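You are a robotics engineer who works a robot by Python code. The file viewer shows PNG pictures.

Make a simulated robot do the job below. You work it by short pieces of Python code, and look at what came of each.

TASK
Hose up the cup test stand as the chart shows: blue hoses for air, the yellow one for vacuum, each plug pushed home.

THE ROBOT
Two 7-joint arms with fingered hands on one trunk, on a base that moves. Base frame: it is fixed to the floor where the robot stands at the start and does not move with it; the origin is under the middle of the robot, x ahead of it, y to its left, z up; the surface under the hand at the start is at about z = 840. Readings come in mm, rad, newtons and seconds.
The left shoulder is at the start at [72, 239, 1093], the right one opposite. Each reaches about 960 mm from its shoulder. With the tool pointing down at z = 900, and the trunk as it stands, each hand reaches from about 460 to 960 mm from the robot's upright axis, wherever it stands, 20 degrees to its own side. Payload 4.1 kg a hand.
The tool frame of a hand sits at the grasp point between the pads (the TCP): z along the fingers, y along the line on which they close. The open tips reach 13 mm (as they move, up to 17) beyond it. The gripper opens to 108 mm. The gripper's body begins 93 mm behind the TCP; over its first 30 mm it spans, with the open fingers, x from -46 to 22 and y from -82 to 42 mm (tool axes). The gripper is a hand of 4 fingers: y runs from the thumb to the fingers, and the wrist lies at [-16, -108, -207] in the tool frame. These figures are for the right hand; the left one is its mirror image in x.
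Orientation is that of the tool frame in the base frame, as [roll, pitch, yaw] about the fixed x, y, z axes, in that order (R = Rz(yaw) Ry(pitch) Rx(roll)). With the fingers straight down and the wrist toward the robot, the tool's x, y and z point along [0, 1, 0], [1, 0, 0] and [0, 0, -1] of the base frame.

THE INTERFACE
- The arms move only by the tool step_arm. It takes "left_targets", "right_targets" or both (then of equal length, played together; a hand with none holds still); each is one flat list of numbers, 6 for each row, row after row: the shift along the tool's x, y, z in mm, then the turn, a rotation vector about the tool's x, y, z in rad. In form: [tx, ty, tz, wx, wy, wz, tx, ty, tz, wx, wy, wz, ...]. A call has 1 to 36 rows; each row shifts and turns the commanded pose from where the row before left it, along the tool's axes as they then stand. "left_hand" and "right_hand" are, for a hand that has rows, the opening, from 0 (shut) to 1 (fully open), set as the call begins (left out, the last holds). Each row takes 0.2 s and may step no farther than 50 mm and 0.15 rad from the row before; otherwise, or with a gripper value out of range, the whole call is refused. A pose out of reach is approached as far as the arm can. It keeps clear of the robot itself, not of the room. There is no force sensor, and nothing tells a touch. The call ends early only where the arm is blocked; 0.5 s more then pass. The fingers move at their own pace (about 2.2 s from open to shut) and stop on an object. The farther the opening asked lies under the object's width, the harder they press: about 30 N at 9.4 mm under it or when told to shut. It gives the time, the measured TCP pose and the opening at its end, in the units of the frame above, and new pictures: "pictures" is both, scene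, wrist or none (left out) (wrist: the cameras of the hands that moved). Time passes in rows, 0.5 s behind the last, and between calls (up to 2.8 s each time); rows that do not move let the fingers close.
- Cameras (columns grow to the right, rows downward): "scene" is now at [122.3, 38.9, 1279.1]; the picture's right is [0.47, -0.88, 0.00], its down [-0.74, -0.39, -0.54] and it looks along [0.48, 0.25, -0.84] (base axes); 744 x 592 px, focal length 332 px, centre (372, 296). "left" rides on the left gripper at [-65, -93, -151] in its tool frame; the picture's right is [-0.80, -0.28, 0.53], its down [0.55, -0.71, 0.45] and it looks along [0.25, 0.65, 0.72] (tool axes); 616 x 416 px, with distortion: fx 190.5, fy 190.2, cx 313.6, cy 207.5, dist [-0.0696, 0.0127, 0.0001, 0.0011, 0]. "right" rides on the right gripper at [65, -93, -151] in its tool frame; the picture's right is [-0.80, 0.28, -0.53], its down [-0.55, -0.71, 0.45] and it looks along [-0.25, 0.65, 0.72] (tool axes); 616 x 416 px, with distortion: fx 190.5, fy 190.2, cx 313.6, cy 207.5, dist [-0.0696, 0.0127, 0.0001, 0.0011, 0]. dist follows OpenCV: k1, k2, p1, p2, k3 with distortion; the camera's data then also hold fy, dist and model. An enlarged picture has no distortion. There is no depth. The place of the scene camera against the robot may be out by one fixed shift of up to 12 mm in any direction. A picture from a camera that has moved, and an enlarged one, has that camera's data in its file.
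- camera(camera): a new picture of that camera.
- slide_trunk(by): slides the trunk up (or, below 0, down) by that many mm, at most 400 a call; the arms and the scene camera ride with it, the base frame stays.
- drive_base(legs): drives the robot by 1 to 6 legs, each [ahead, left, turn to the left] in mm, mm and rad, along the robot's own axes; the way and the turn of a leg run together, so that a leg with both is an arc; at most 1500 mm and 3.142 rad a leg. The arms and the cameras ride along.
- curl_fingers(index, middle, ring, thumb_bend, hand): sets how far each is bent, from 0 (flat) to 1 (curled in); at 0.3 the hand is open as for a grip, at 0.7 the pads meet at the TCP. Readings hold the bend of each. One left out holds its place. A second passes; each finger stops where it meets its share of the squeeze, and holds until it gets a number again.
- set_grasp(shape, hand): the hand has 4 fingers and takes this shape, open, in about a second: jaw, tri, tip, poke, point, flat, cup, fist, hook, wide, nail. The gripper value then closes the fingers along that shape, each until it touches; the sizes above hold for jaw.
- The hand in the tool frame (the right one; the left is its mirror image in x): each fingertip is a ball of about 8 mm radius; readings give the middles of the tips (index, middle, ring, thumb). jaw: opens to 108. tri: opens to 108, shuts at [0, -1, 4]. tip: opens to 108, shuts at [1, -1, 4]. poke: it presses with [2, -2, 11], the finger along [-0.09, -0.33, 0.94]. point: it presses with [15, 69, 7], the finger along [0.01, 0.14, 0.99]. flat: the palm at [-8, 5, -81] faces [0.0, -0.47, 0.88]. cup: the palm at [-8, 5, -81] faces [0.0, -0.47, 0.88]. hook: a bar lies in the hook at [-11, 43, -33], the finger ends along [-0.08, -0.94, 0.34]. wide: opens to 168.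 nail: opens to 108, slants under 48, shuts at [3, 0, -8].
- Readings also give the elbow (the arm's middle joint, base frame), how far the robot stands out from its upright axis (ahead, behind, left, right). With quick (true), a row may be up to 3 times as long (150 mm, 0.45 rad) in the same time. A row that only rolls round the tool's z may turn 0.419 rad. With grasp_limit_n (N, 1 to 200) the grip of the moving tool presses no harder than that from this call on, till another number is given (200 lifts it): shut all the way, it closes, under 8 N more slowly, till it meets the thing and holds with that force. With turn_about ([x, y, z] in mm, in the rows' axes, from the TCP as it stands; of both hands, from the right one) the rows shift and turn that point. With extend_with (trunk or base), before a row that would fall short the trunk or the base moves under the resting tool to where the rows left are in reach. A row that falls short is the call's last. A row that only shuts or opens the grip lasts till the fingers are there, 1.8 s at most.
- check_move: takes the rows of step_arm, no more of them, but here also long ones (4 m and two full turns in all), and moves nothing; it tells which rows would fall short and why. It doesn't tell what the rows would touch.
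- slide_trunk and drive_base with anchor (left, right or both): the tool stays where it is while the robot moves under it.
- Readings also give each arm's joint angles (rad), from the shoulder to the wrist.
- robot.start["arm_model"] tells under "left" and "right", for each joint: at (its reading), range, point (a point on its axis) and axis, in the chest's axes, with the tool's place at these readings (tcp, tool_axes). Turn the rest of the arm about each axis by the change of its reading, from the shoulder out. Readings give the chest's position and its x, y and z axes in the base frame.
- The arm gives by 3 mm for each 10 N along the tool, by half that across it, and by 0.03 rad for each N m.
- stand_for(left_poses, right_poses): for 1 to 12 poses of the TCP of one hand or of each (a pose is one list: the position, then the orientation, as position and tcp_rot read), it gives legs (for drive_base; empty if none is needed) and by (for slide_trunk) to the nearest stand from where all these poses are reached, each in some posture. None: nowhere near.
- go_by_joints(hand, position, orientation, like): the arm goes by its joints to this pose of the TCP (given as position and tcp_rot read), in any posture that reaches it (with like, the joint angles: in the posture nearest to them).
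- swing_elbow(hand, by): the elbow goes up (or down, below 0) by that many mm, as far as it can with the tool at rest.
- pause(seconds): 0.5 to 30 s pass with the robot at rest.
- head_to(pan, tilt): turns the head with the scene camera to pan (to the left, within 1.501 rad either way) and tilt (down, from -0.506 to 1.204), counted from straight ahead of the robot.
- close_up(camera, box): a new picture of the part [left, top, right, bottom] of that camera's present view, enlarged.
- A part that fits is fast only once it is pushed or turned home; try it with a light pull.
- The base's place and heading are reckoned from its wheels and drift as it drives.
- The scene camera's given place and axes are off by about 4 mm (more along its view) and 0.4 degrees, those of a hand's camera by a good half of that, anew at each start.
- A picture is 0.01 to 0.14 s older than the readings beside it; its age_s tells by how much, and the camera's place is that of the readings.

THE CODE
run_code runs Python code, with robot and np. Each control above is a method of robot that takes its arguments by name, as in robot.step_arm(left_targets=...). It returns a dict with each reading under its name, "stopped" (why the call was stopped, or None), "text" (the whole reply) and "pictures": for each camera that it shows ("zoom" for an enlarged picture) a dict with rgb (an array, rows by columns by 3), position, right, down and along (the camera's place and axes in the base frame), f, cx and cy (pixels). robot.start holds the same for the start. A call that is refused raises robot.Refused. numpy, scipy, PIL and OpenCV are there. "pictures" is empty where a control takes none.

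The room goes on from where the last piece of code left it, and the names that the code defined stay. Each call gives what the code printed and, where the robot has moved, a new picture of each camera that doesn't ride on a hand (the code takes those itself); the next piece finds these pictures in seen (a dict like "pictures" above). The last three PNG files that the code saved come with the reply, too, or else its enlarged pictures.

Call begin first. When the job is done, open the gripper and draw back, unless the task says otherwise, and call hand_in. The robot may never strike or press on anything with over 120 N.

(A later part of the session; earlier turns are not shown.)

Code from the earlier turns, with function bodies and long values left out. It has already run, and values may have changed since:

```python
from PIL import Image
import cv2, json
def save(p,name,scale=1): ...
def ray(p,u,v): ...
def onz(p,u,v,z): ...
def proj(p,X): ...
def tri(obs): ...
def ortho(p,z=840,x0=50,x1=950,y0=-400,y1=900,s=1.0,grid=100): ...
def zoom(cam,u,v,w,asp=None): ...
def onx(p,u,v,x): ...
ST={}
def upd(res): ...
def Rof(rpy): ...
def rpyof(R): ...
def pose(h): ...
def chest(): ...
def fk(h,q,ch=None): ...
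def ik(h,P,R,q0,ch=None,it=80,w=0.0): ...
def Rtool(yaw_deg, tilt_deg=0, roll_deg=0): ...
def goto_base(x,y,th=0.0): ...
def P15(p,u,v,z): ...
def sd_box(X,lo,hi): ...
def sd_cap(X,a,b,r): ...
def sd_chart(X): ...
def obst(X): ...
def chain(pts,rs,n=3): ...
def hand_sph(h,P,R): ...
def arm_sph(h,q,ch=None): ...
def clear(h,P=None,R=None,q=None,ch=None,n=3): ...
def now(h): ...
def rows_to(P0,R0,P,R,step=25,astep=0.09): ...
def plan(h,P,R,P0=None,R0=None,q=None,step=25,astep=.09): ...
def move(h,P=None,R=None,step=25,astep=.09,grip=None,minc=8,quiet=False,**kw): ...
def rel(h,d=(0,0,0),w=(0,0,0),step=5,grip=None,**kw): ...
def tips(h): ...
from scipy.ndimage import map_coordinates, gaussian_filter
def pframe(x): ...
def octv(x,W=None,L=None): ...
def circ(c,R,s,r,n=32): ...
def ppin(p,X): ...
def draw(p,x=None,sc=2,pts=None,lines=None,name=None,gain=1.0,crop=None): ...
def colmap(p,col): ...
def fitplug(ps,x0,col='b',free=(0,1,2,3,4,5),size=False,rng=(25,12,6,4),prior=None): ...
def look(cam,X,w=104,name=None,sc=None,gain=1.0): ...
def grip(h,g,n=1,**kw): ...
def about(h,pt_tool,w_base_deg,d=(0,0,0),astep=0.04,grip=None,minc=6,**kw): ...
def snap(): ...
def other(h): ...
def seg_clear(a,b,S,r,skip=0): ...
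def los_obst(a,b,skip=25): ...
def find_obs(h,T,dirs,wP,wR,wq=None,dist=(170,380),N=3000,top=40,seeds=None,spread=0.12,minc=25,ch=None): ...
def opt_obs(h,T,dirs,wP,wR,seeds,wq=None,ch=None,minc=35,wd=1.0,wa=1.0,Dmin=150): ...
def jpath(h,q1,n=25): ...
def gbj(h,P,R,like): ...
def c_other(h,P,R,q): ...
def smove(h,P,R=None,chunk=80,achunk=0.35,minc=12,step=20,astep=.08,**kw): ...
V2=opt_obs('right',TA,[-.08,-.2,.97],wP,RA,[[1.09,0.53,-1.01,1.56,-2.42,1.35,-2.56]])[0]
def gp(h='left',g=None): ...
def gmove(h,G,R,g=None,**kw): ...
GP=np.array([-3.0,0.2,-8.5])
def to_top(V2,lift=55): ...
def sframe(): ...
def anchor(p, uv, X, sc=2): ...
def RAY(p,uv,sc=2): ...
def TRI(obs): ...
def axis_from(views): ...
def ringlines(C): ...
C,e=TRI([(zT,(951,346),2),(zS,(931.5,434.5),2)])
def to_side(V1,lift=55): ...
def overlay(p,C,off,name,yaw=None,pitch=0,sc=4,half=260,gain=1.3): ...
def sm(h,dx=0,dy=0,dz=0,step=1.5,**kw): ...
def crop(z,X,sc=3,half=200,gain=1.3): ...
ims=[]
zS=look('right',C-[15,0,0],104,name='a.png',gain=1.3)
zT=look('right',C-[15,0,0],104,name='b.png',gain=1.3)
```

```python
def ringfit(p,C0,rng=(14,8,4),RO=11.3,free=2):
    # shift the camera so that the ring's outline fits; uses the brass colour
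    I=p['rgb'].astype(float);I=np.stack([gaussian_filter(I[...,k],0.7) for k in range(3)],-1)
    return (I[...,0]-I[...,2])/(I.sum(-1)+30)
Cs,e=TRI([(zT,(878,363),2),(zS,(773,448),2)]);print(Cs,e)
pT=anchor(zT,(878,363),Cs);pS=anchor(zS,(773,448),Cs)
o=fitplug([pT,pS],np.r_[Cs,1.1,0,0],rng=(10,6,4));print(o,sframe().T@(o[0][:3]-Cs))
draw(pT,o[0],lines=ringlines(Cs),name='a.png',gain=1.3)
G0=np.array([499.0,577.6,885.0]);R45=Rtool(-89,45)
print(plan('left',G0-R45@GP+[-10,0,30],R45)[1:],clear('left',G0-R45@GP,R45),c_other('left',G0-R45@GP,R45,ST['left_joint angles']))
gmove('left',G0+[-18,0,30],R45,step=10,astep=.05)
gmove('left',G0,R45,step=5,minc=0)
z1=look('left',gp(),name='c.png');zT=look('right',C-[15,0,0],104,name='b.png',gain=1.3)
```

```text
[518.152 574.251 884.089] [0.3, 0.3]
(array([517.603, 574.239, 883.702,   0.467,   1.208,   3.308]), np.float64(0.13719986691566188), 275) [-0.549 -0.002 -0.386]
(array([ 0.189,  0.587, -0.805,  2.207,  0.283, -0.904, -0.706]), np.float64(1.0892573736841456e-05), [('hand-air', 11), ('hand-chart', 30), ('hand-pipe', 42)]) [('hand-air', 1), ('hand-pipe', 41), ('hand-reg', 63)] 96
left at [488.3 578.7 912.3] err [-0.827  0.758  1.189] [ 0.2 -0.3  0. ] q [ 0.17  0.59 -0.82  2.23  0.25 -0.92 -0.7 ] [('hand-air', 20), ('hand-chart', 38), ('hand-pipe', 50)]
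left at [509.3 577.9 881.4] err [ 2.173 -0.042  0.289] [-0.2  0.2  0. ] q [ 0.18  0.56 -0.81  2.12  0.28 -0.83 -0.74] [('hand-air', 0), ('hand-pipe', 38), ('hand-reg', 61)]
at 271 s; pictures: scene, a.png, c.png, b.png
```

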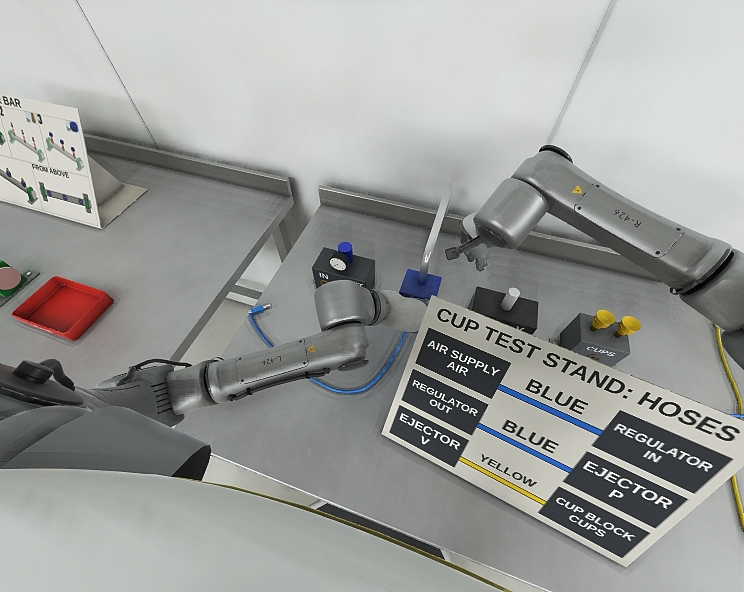

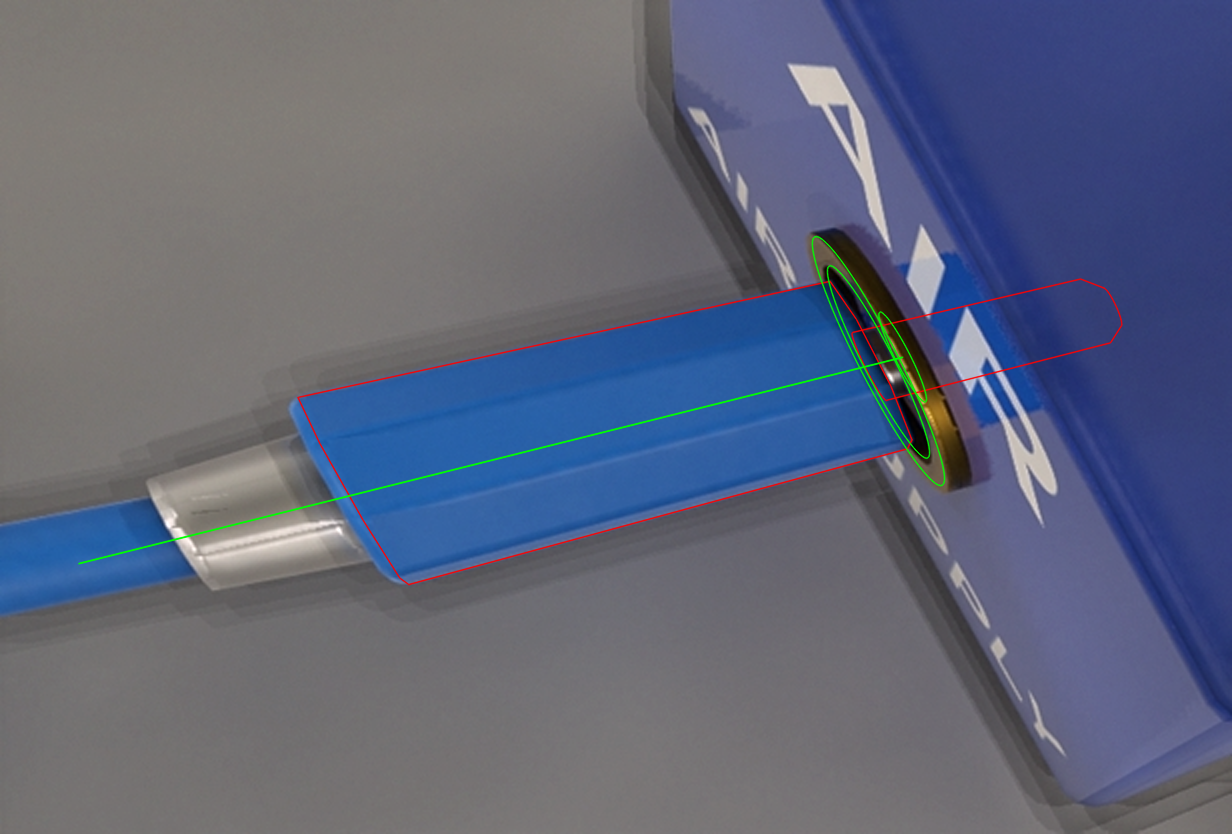

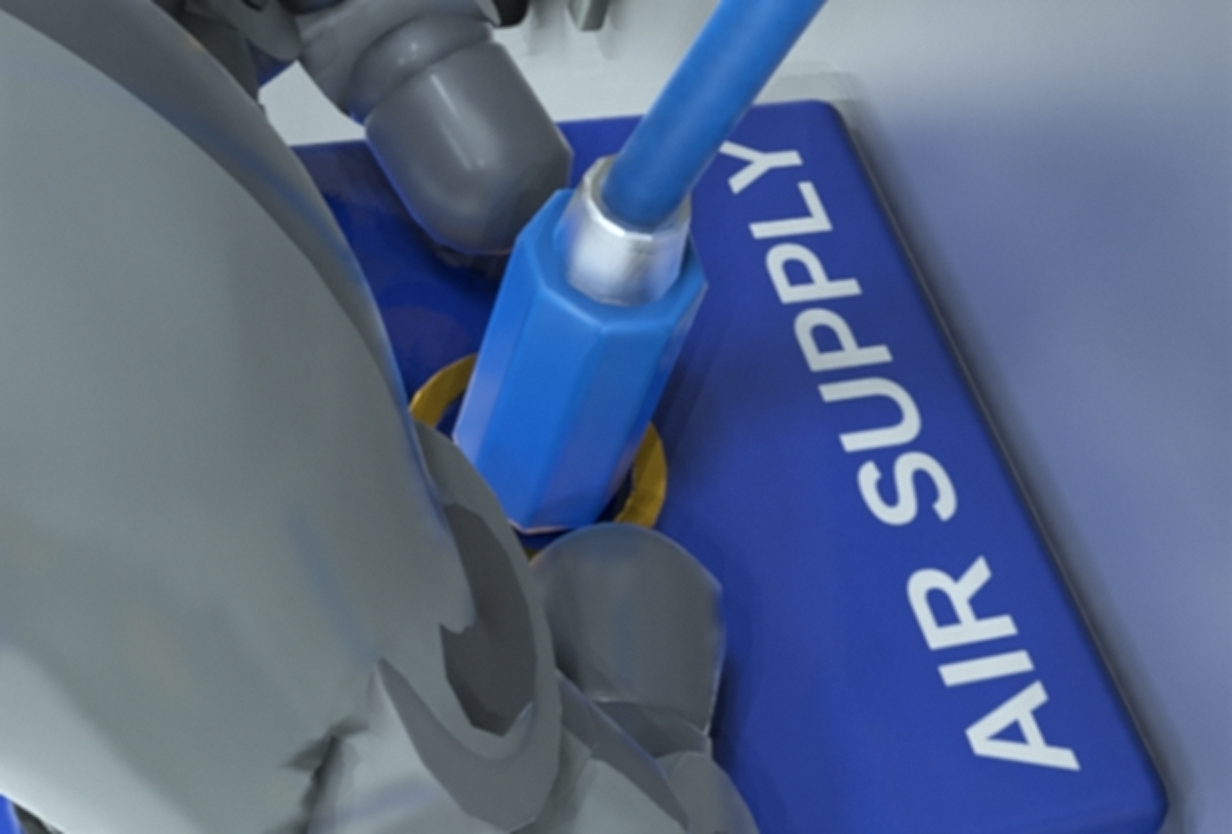

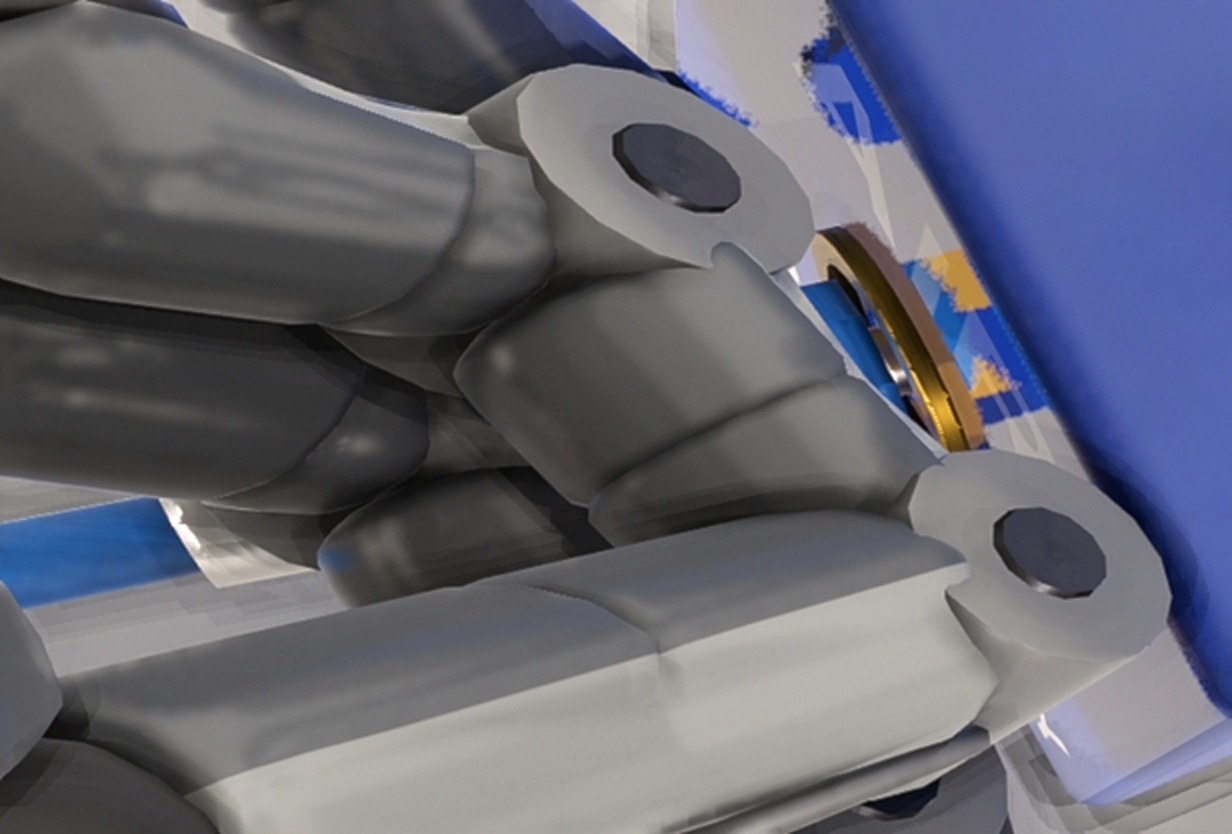

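```python
sm('left',-3.5,-1,0)
grip('left',0.0,2,grasp_limit_n=8);grip('left',0.0,2,grasp_limit_n=30);print(ST['left_fingertips'],ST['left_bend'])
z1=look('left',gp(),name='c.png');zT=look('right',C-[15,0,0],130,name='b.png',gain=1.3)
```

```text
tip [497.7 576.6 885.3] gap 30.3 [-1.8, 23.2, -8.2] [-0.4, -22.9, -9.1]
left gap 10.2 [-2.8, 11.9, -8.7] [-0.6, -13.3, -9.0] [506.2 577.  881.2]
left gap 7.9 [-3.1, 11.0, -8.4] [-0.6, -13.3, -9.0] [506.  577.  881.5]
[[-3.1, 11.0, -8.4], [9.5, -2.6, -62.4], [26.4, -4.1, -70.4], [-0.6, -13.3, -9.0]] [0.73, 1.0, 1.0, 0.25]
at 274 s; pictures: scene, c.png, b.png
```

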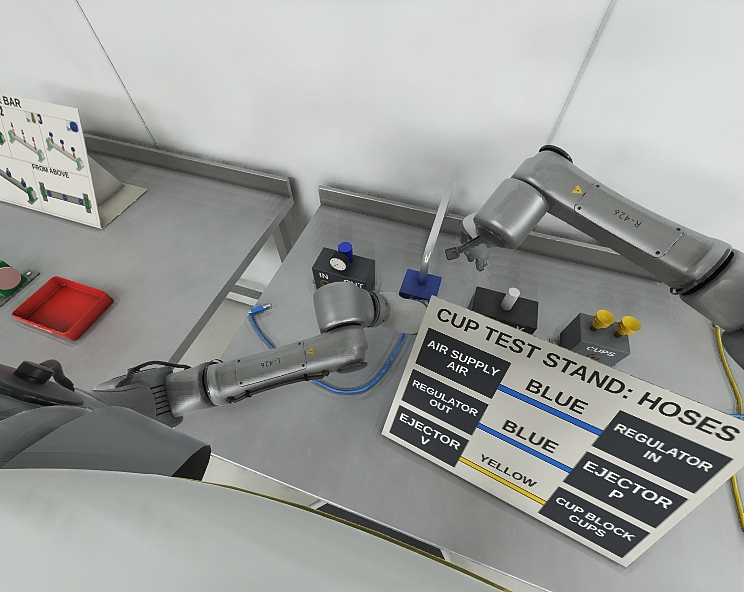

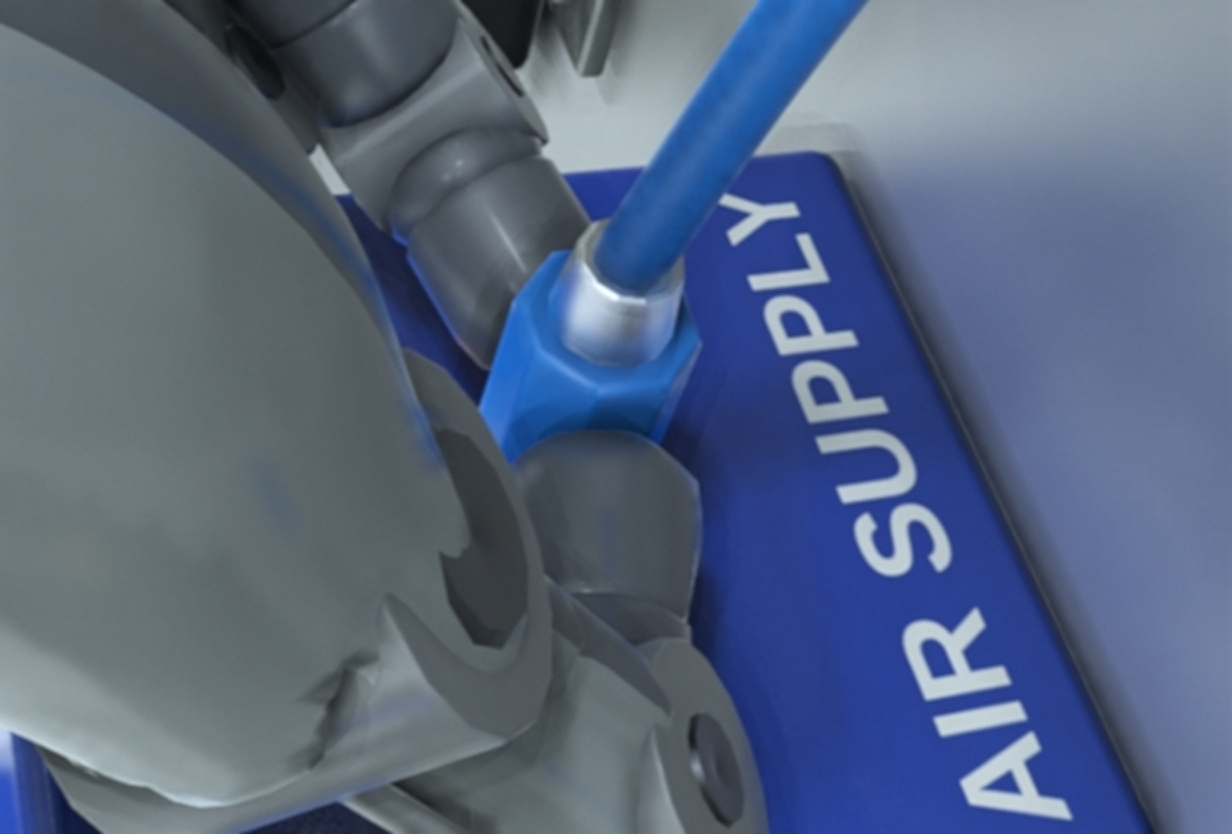

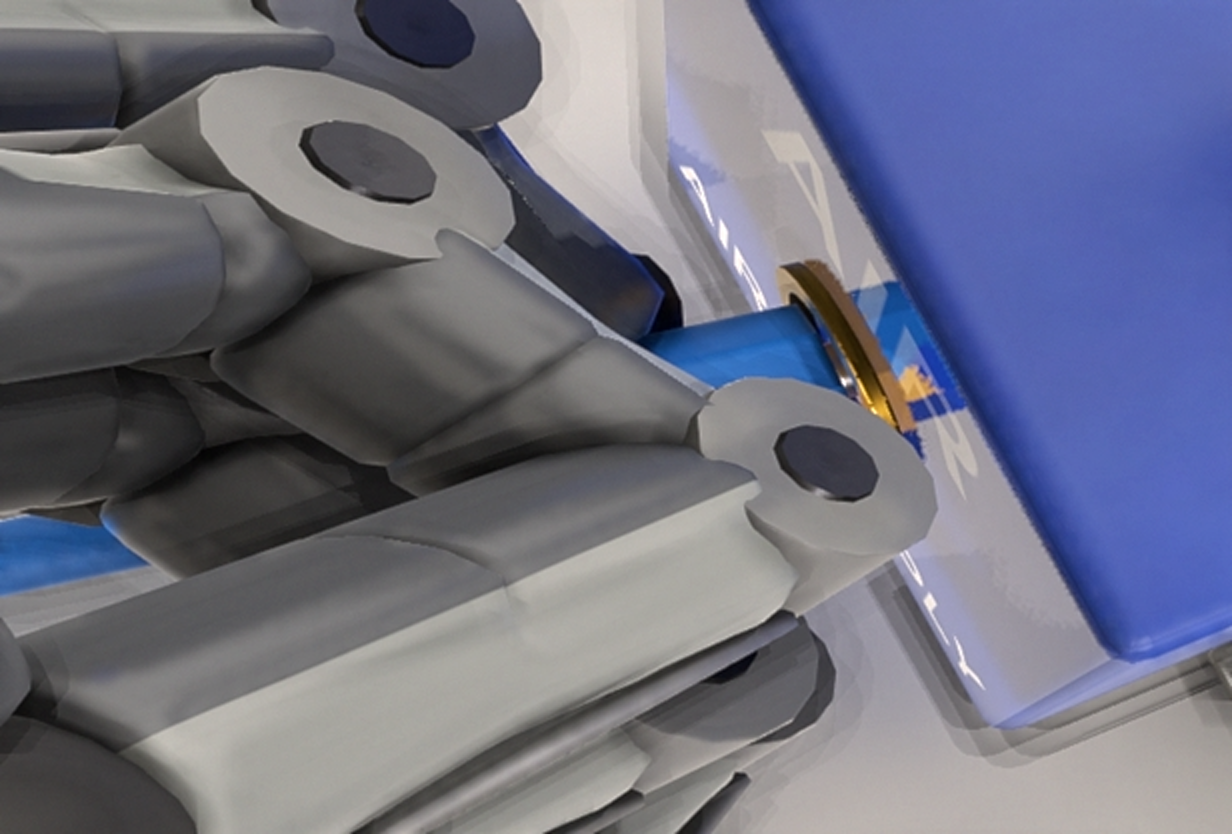

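```python
def crop2(z,X,sc=4,half=170,gain=1.4):
    u=(proj(z,X)[0]*sc).astype(int);im=draw(z,None,sc=sc,gain=gain)
    im=cv2.copyMakeBorder(im,600,600,600,600,0);u=u+600
    return im[u[1]-half:u[1]+half,u[0]-int(half*1.3):u[0]+half]
def grid(ims,n,name):
    ims=list(ims)
    while len(ims)%n:ims.append(np.zeros_like(ims[0]))
    Image.fromarray(np.vstack([np.hstack(ims[i:i+n]) for i in range(0,len(ims),n)])).save(name)
ims=[crop2(look('right',C-[10,0,0]),C)]
for d in (3,3,3,2,-11,-3,-3):
    sm('left',d);ims.append(crop2(look('right',C-[10,0,0]),C))
grid(ims,4,'a.png')
```

```text
tip [498.1 576.6 885.3] gap 8.5 [-3.1, 11.0, -8.4] [-0.6, -13.3, -9.0]
tip [499.4 576.9 884.9] gap 9.1 [-3.1, 11.0, -8.4] [-0.6, -13.3, -9.0]
tip [500.5 576.2 885.4] gap 9.8 [-3.1, 11.0, -8.4] [-0.9, -12.9, -9.6]
tip [500.8 576.8 885.9] gap 10.3 [-3.1, 11.0, -8.4] [-0.9, -12.9, -9.6]
tip [499.2 575.9 886.8] gap 8.6 [-3.1, 11.0, -8.4] [-1.0, -13.1, -8.5]
tip [497.5 576.6 884.8] gap 7.9 [-3.1, 11.0, -8.4] [-1.0, -13.1, -8.5]
tip [494.9 577.2 884.6] gap 7.8 [-3.1, 11.0, -8.4] [-1.0, -13.1, -8.5]
at 283 s; pictures: scene, a.png
```

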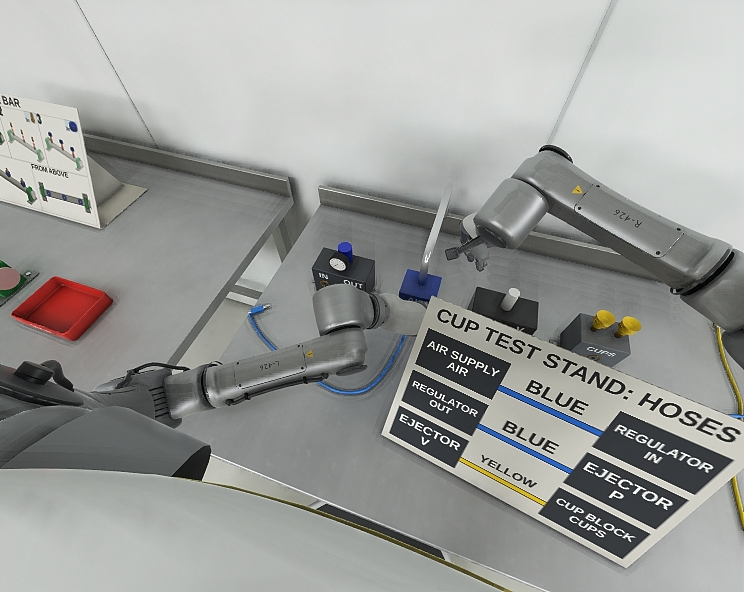

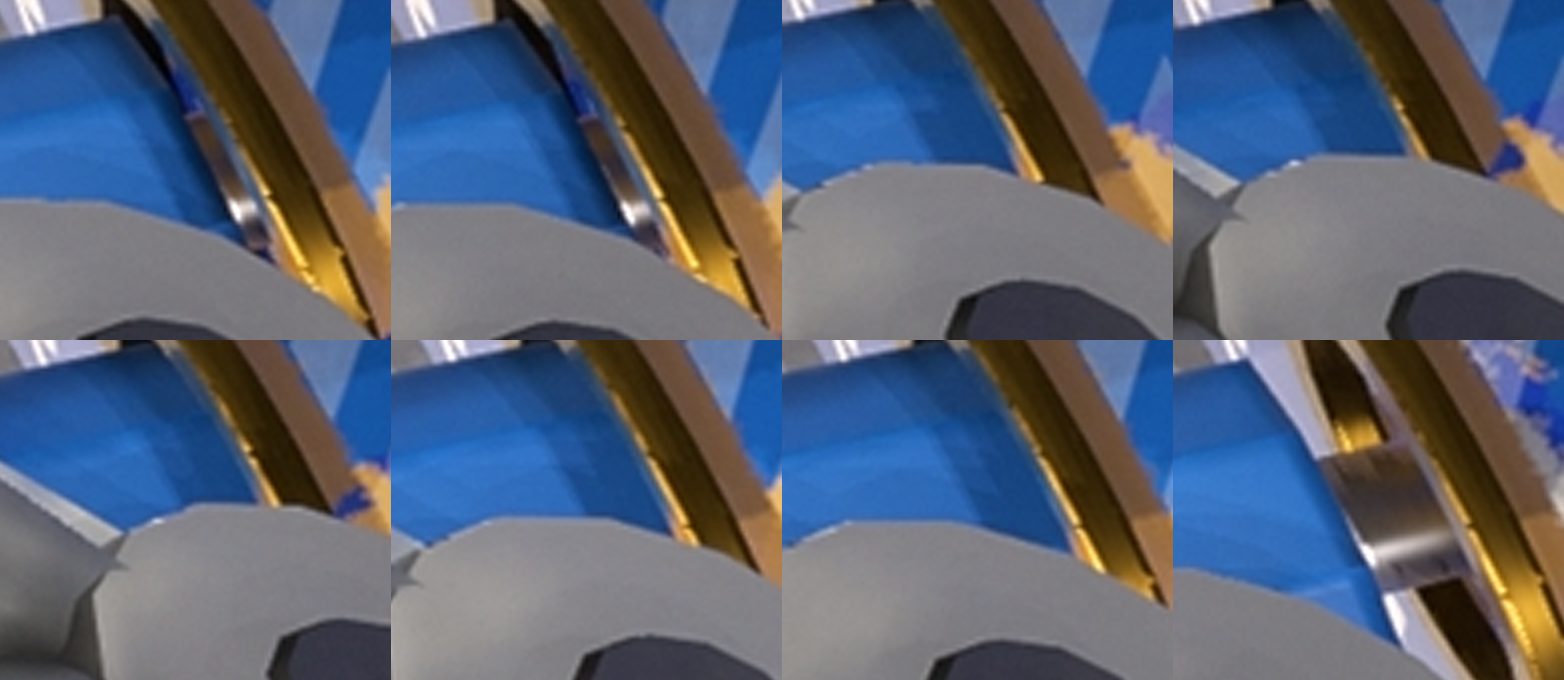

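```python
ims=[]
for d in (6,4,3,3,-7):
    sm('left',d);ims.append(crop2(look('right',C-[10,0,0]),C))
grip('left',0.2,2);sm('left',-3)
rel('left',[-14,0,22],step=6);ims.append(crop2(look('right',C-[10,0,0]),C))
grid(ims,3,'a.png')
gmove('left',[440,640,960],Rtool(-89,27),step=12)
zT=look('right',C-[15,0,0],104,name='b.png',gain=1.3)
```

```text
tip [495.2 576.2 886.3] gap 8.3 [-3.7, 11.1, -8.0] [-1.0, -13.1, -8.5]
tip [496.6 576.8 885.4] gap 9.4 [-3.7, 11.1, -8.0] [-1.0, -13.1, -8.5]
tip [500.7 577.1 885.2] gap 9.6 [-3.7, 11.1, -8.0] [-1.7, -12.4, -10.1]
tip [500.9 577.1 885.1] gap 9.7 [-3.7, 11.1, -8.0] [-1.7, -12.4, -10.1]
tip [500.4 577.1 885.4] gap 8.5 [-3.7, 11.1, -8.0] [-0.8, -13.4, -8.4]
left gap 22.7 [-2.2, 19.1, -7.8] [0.3, -19.5, -8.5] [509.  576.  881.4]
tip [497.5 576.9 884.8] gap 22.7 [-2.2, 19.1, -7.8] [0.3, -19.5, -8.5]
left at [446.6 641.4 952.6] err [ 0.073  1.086 -1.188] [ 0.2 -0.1 -0. ] q [ 0.26  0.83 -0.68  2.43  0.73 -1.12 -0.55] [('hand-chart', 59), ('hand-air', 67), ('hand-reg', 70)]
at 295 s; pictures: scene, a.png, b.png
```

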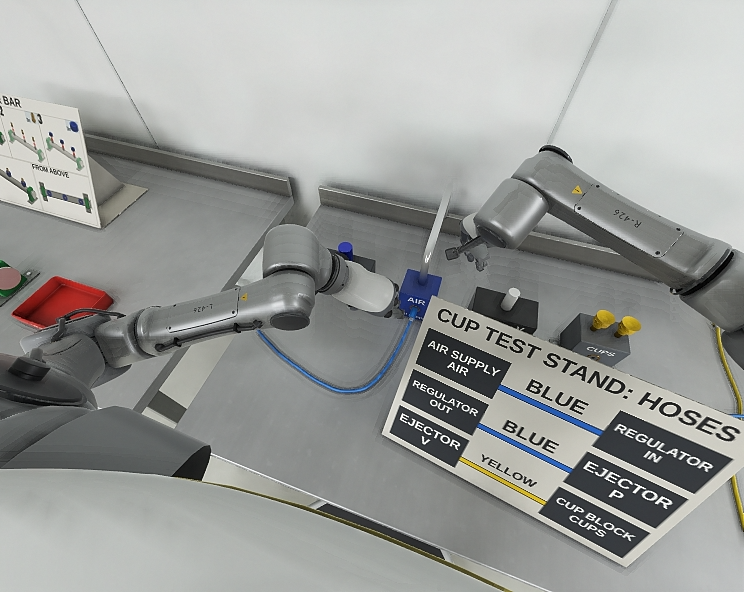

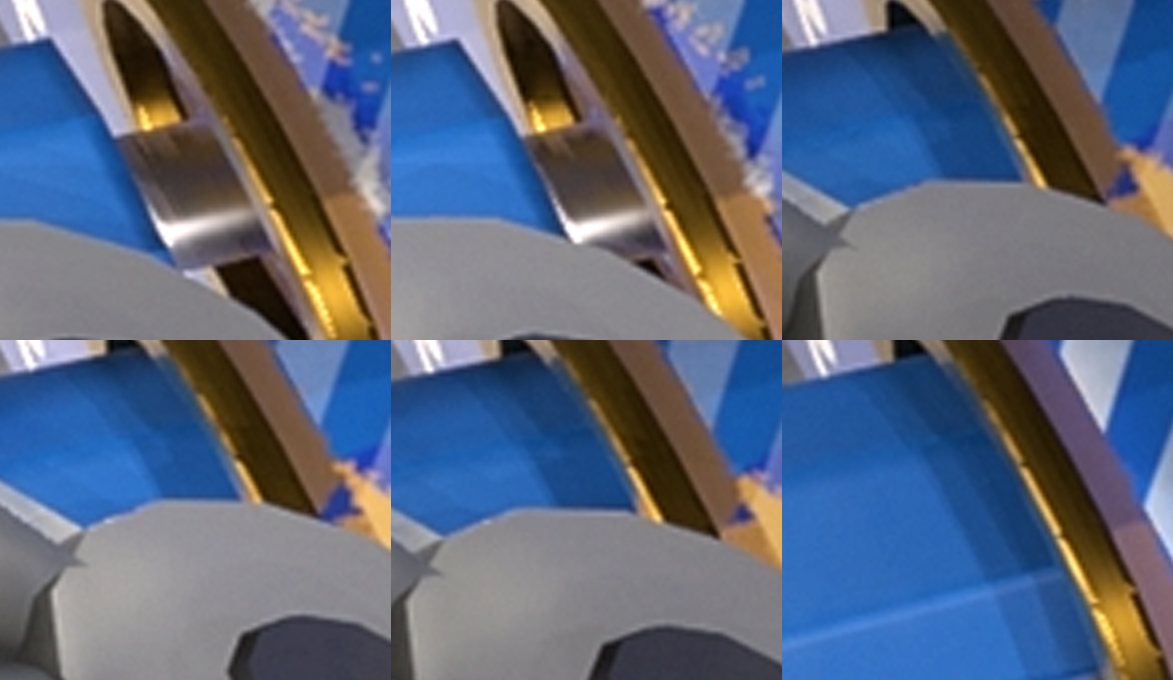

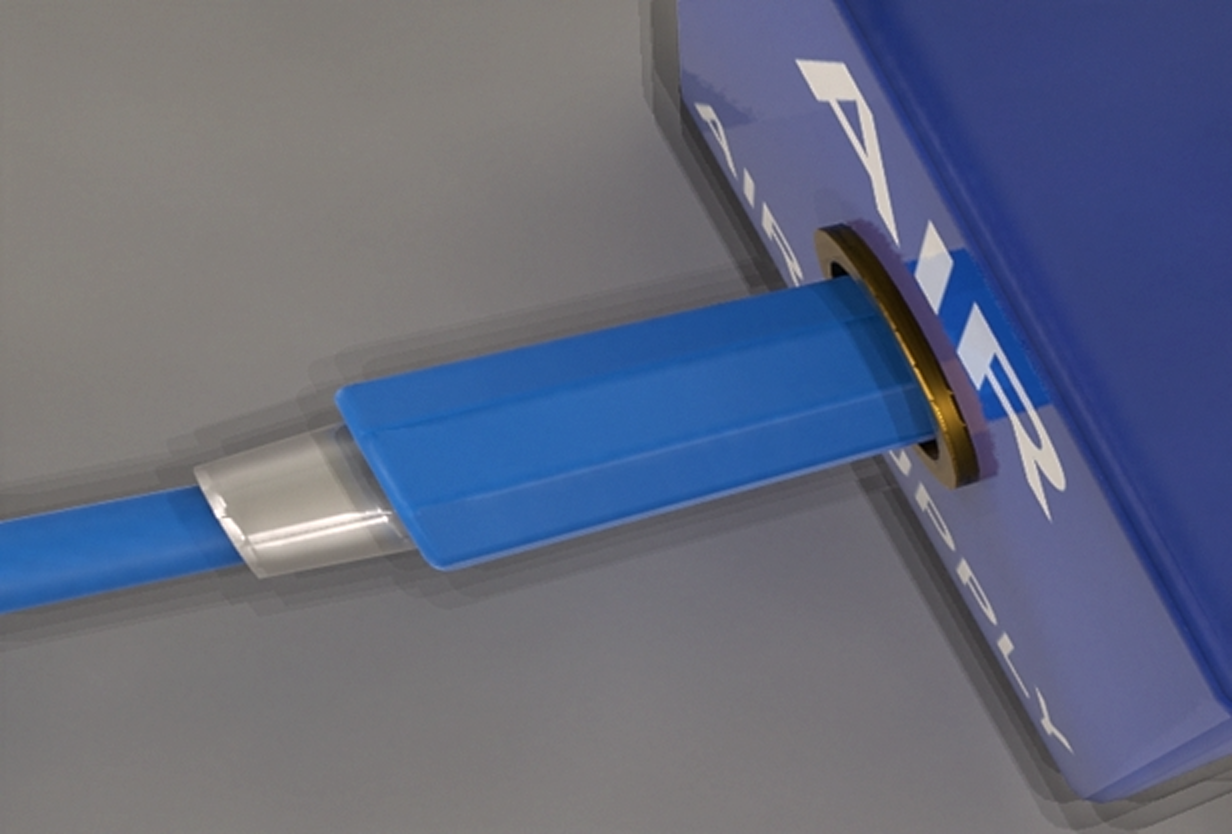

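```python
HOME={'AIR':zT}
smove('left',[440,760,1060],Rtool(-90,10))
smove('left',[450,870,1000],Rtool(-110,0))
s=snap();Image.fromarray(ortho(s,z=845,x0=100,x1=700,y0=450,y1=1100,s=1.5)).save('o1.png')
l=robot.camera(camera='left')['pictures']['left'];save(l,'l.png',2)
Image.fromarray(ortho(l,z=845,x0=100,x1=700,y0=450,y1=1100,s=1.5)).save('o2.png')
```

```text
left at [ 439.4  761.3 1058.5] err [-0.6  1.3 -1.5] [ 0.1 -0.1  0.5] q [ 0.38  1.25 -0.31  2.37  1.63 -1.18 -0.64] [('hand-reg', 108), ('hand-chart', 164), ('hand-pipe', 181)]
left at [451.4 867.3 999.2] err [ 1.4 -2.7 -0.8] [-0.5 -0.3  0. ] q [ 0.44  1.23 -0.38  1.92  1.94 -1.54 -1.29] [('hand-reg', 96), ('hand-air', 240), ('hand-pipe', 246)]
at 301 s; pictures: scene, o1.png, l.png, o2.png
```

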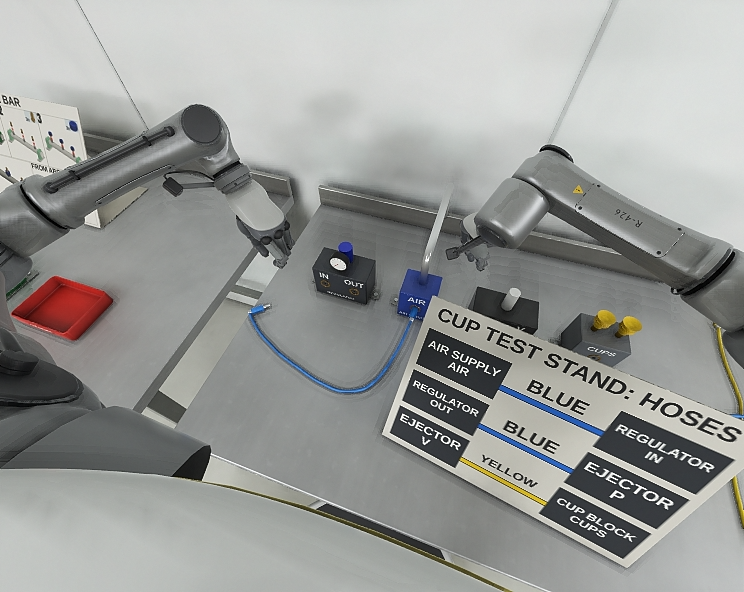

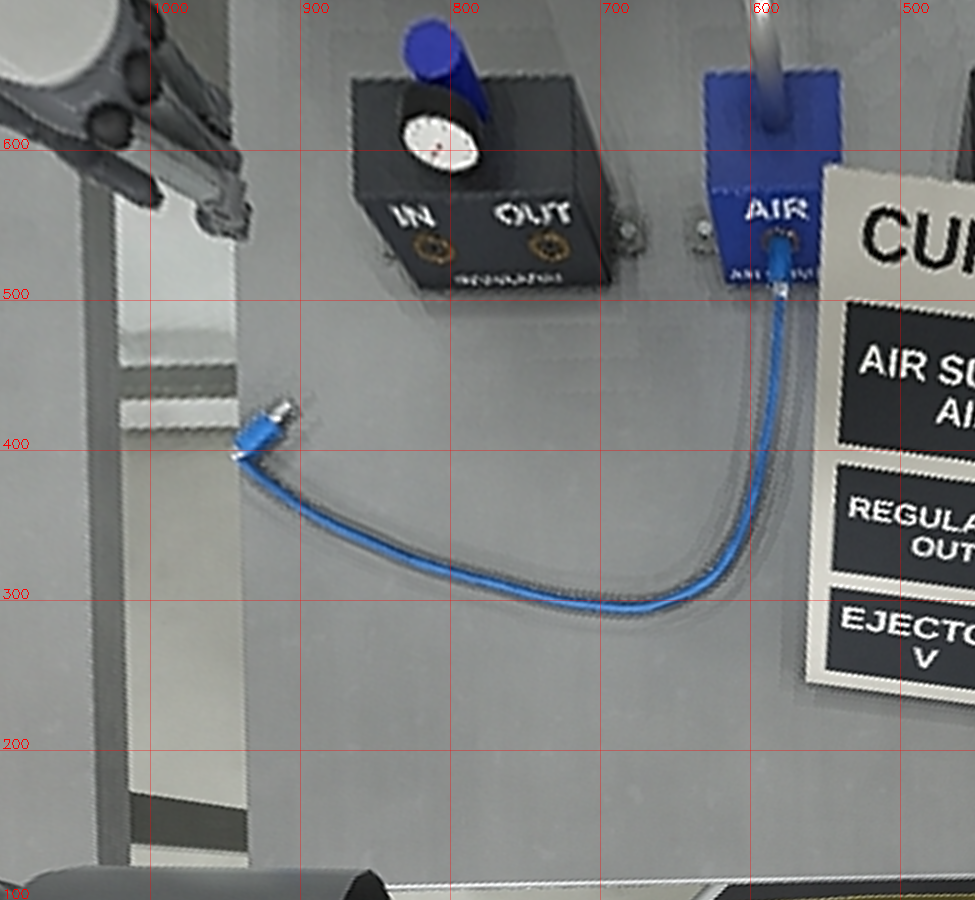

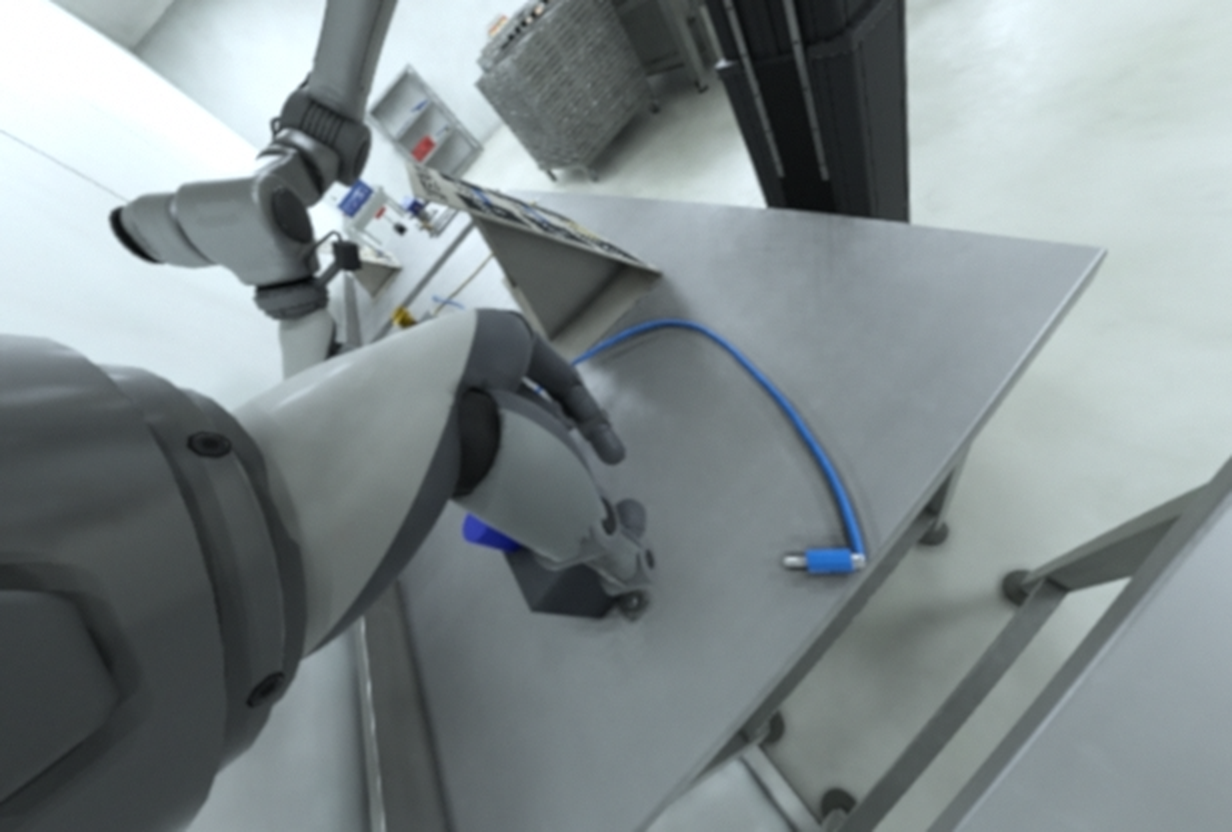

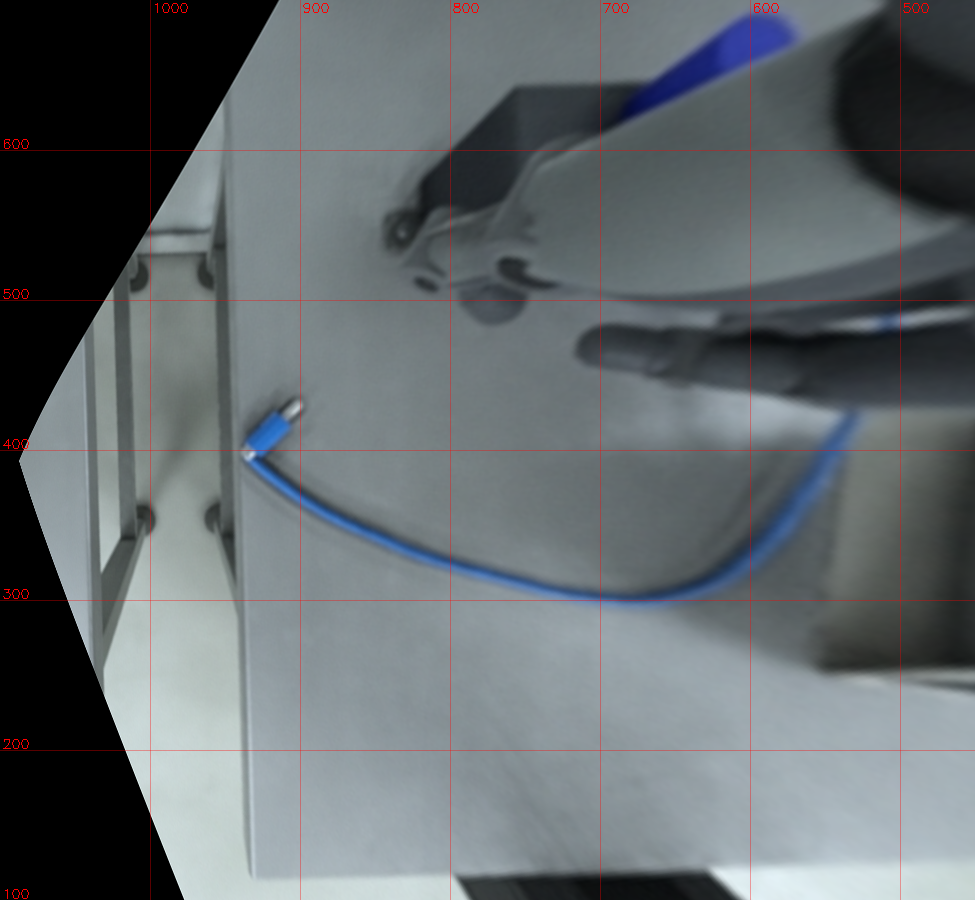

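```python
def Rleft(head,tilt=0): return Rtool(head-90,tilt)   # left hand, pin toward the ring-finger side
smove('left',[425,912,905],Rleft(-46),chunk=60)
zl=look('left',[412,922,848],104)
o=fitplug([zl],[422,911,848,-46,0,0],free=(0,1,3),rng=(40,25,12,6,4));print(o)
o2=fitplug([zl],o[0],free=(0,1,3,5),rng=(6,4));print(o2)
draw(zl,o2[0],name='a.png')
zs=look('scene',[412,922,848],70);o3=fitplug([zs],o[0],free=(0,1,3),rng=(40,25,12,6,4));print(o3);draw(zs,o3[0],name='b.png',sc=1.5)
```

```text
left at [423.3 915.5 903.9] err [-1.7  3.5 -1.1] [ 0.  -0.2  0.2] q [ 0.42  1.13 -0.52  1.77  1.8  -1.73 -1.81] [('hand-reg', 96), ('arm-reg', 190), ('arm-table', 216)]
(array([419.987, 914.063, 848.   , -45.836,   0.   ,   0.   ]), np.float64(0.5682297663576334), 94)
(array([419.986, 914.095, 848.   , -45.791,   0.   ,   8.568]), np.float64(0.044918426127191935), 96)
(array([417.014, 915.423, 848.   , -44.062,   0.   ,   0.   ]), np.float64(0.9949594192371798), 93)
at 303 s; pictures: scene, a.png, b.png
```

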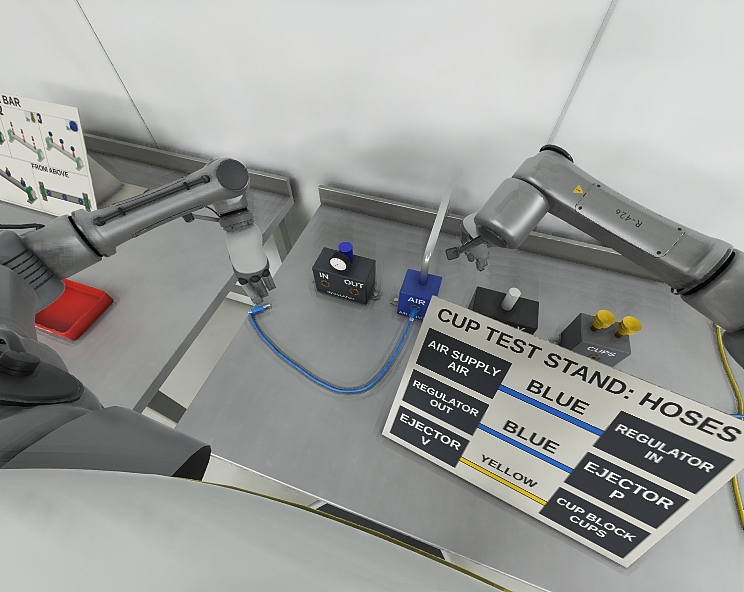

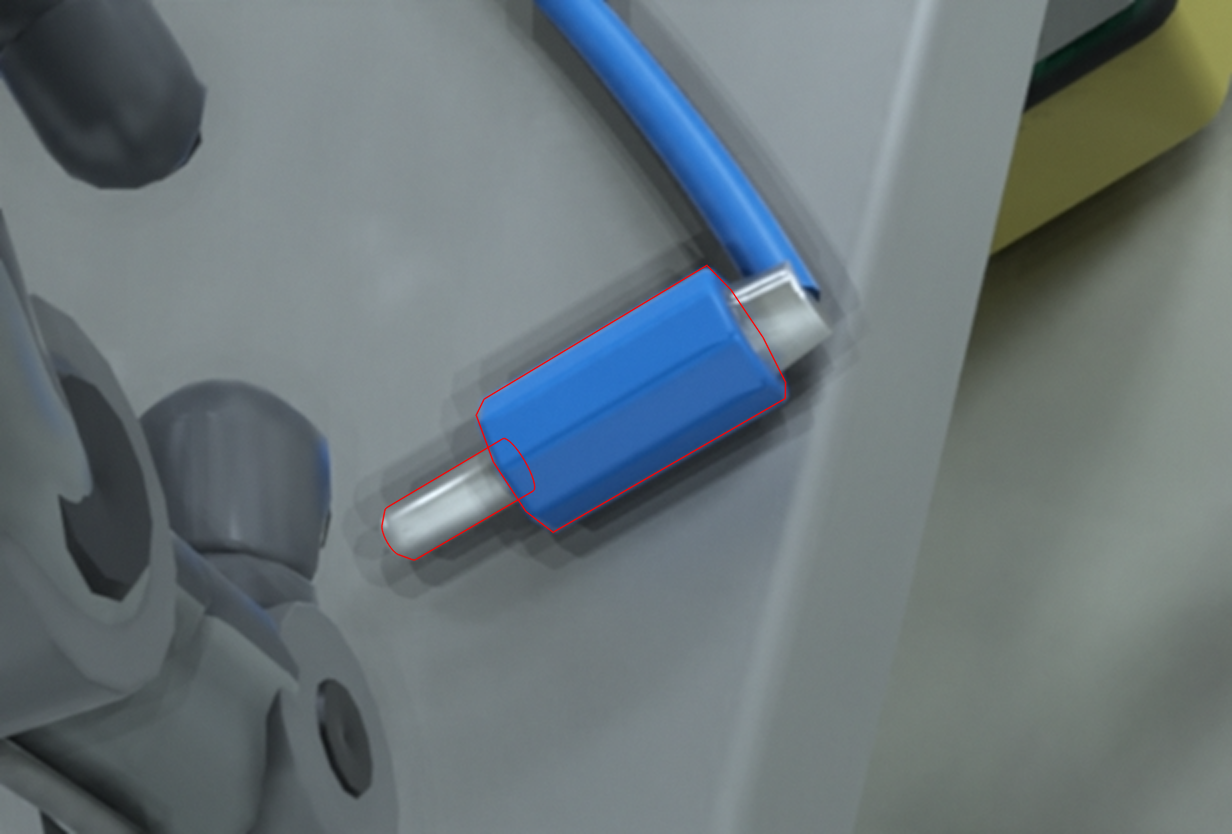

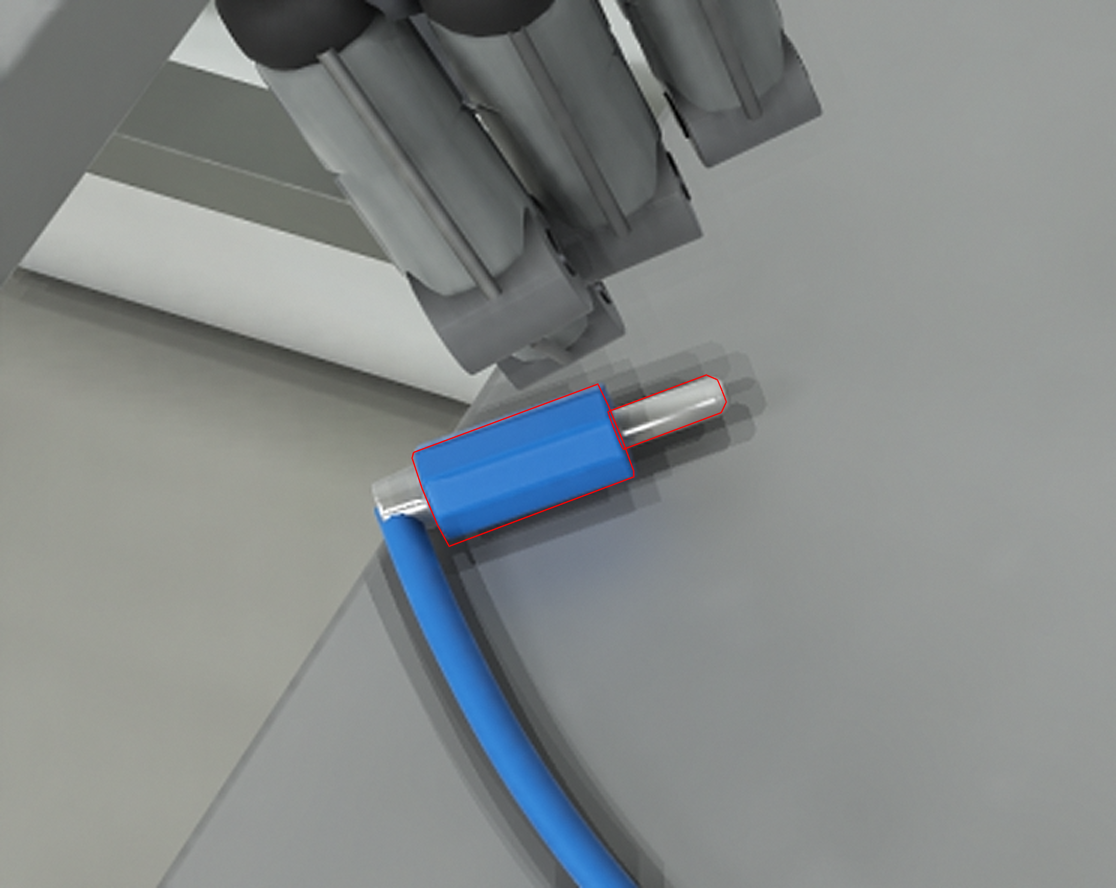

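```python
def hd(head):a=np.radians(head);return np.array([np.cos(a),np.sin(a),0])
def settle(h,G,g=None,tol=1.0):
    e=np.array(G)-gp(h,g)
    if np.linalg.norm(e)>tol:rel(h,e,step=2.5)
def descend(h,x,R,back=17.5,g=None,zg=848.6,side=1.3,opn=0.24):
    G=np.array([x[0],x[1],zg])-back*hd(x[3])-side*R[:,1];G[2]=zg
    gmove(h,G+[0,0,35],R,g=g,grip=opn,step=12,quiet=True);gmove(h,G+[0,0,8],R,g=g,step=6,quiet=True,minc=4)
    e=G+[0,0,8]-gp(h,g);rel(h,e*0.6+[0,0,-8],step=2);print('target',G,'at',gp(h,g),ST[h+'_fingertips'][0],ST[h+'_fingertips'][3],now(h));return G
G=descend('left',o2[0],Rleft(-45.8))
z1=look('left',gp(),name='a.png');zs=look('scene',gp(),70,name='b.png')
```

```text
target [408.716 927.545 848.6  ] at [407.153 927.024 850.194] [-2.0, 21.2, -8.2] [-0.4, -20.8, -9.0] [('hand-reg', 102), ('arm-reg', 155), ('arm-table', 160)]
at 307 s; pictures: scene, a.png, b.png
```

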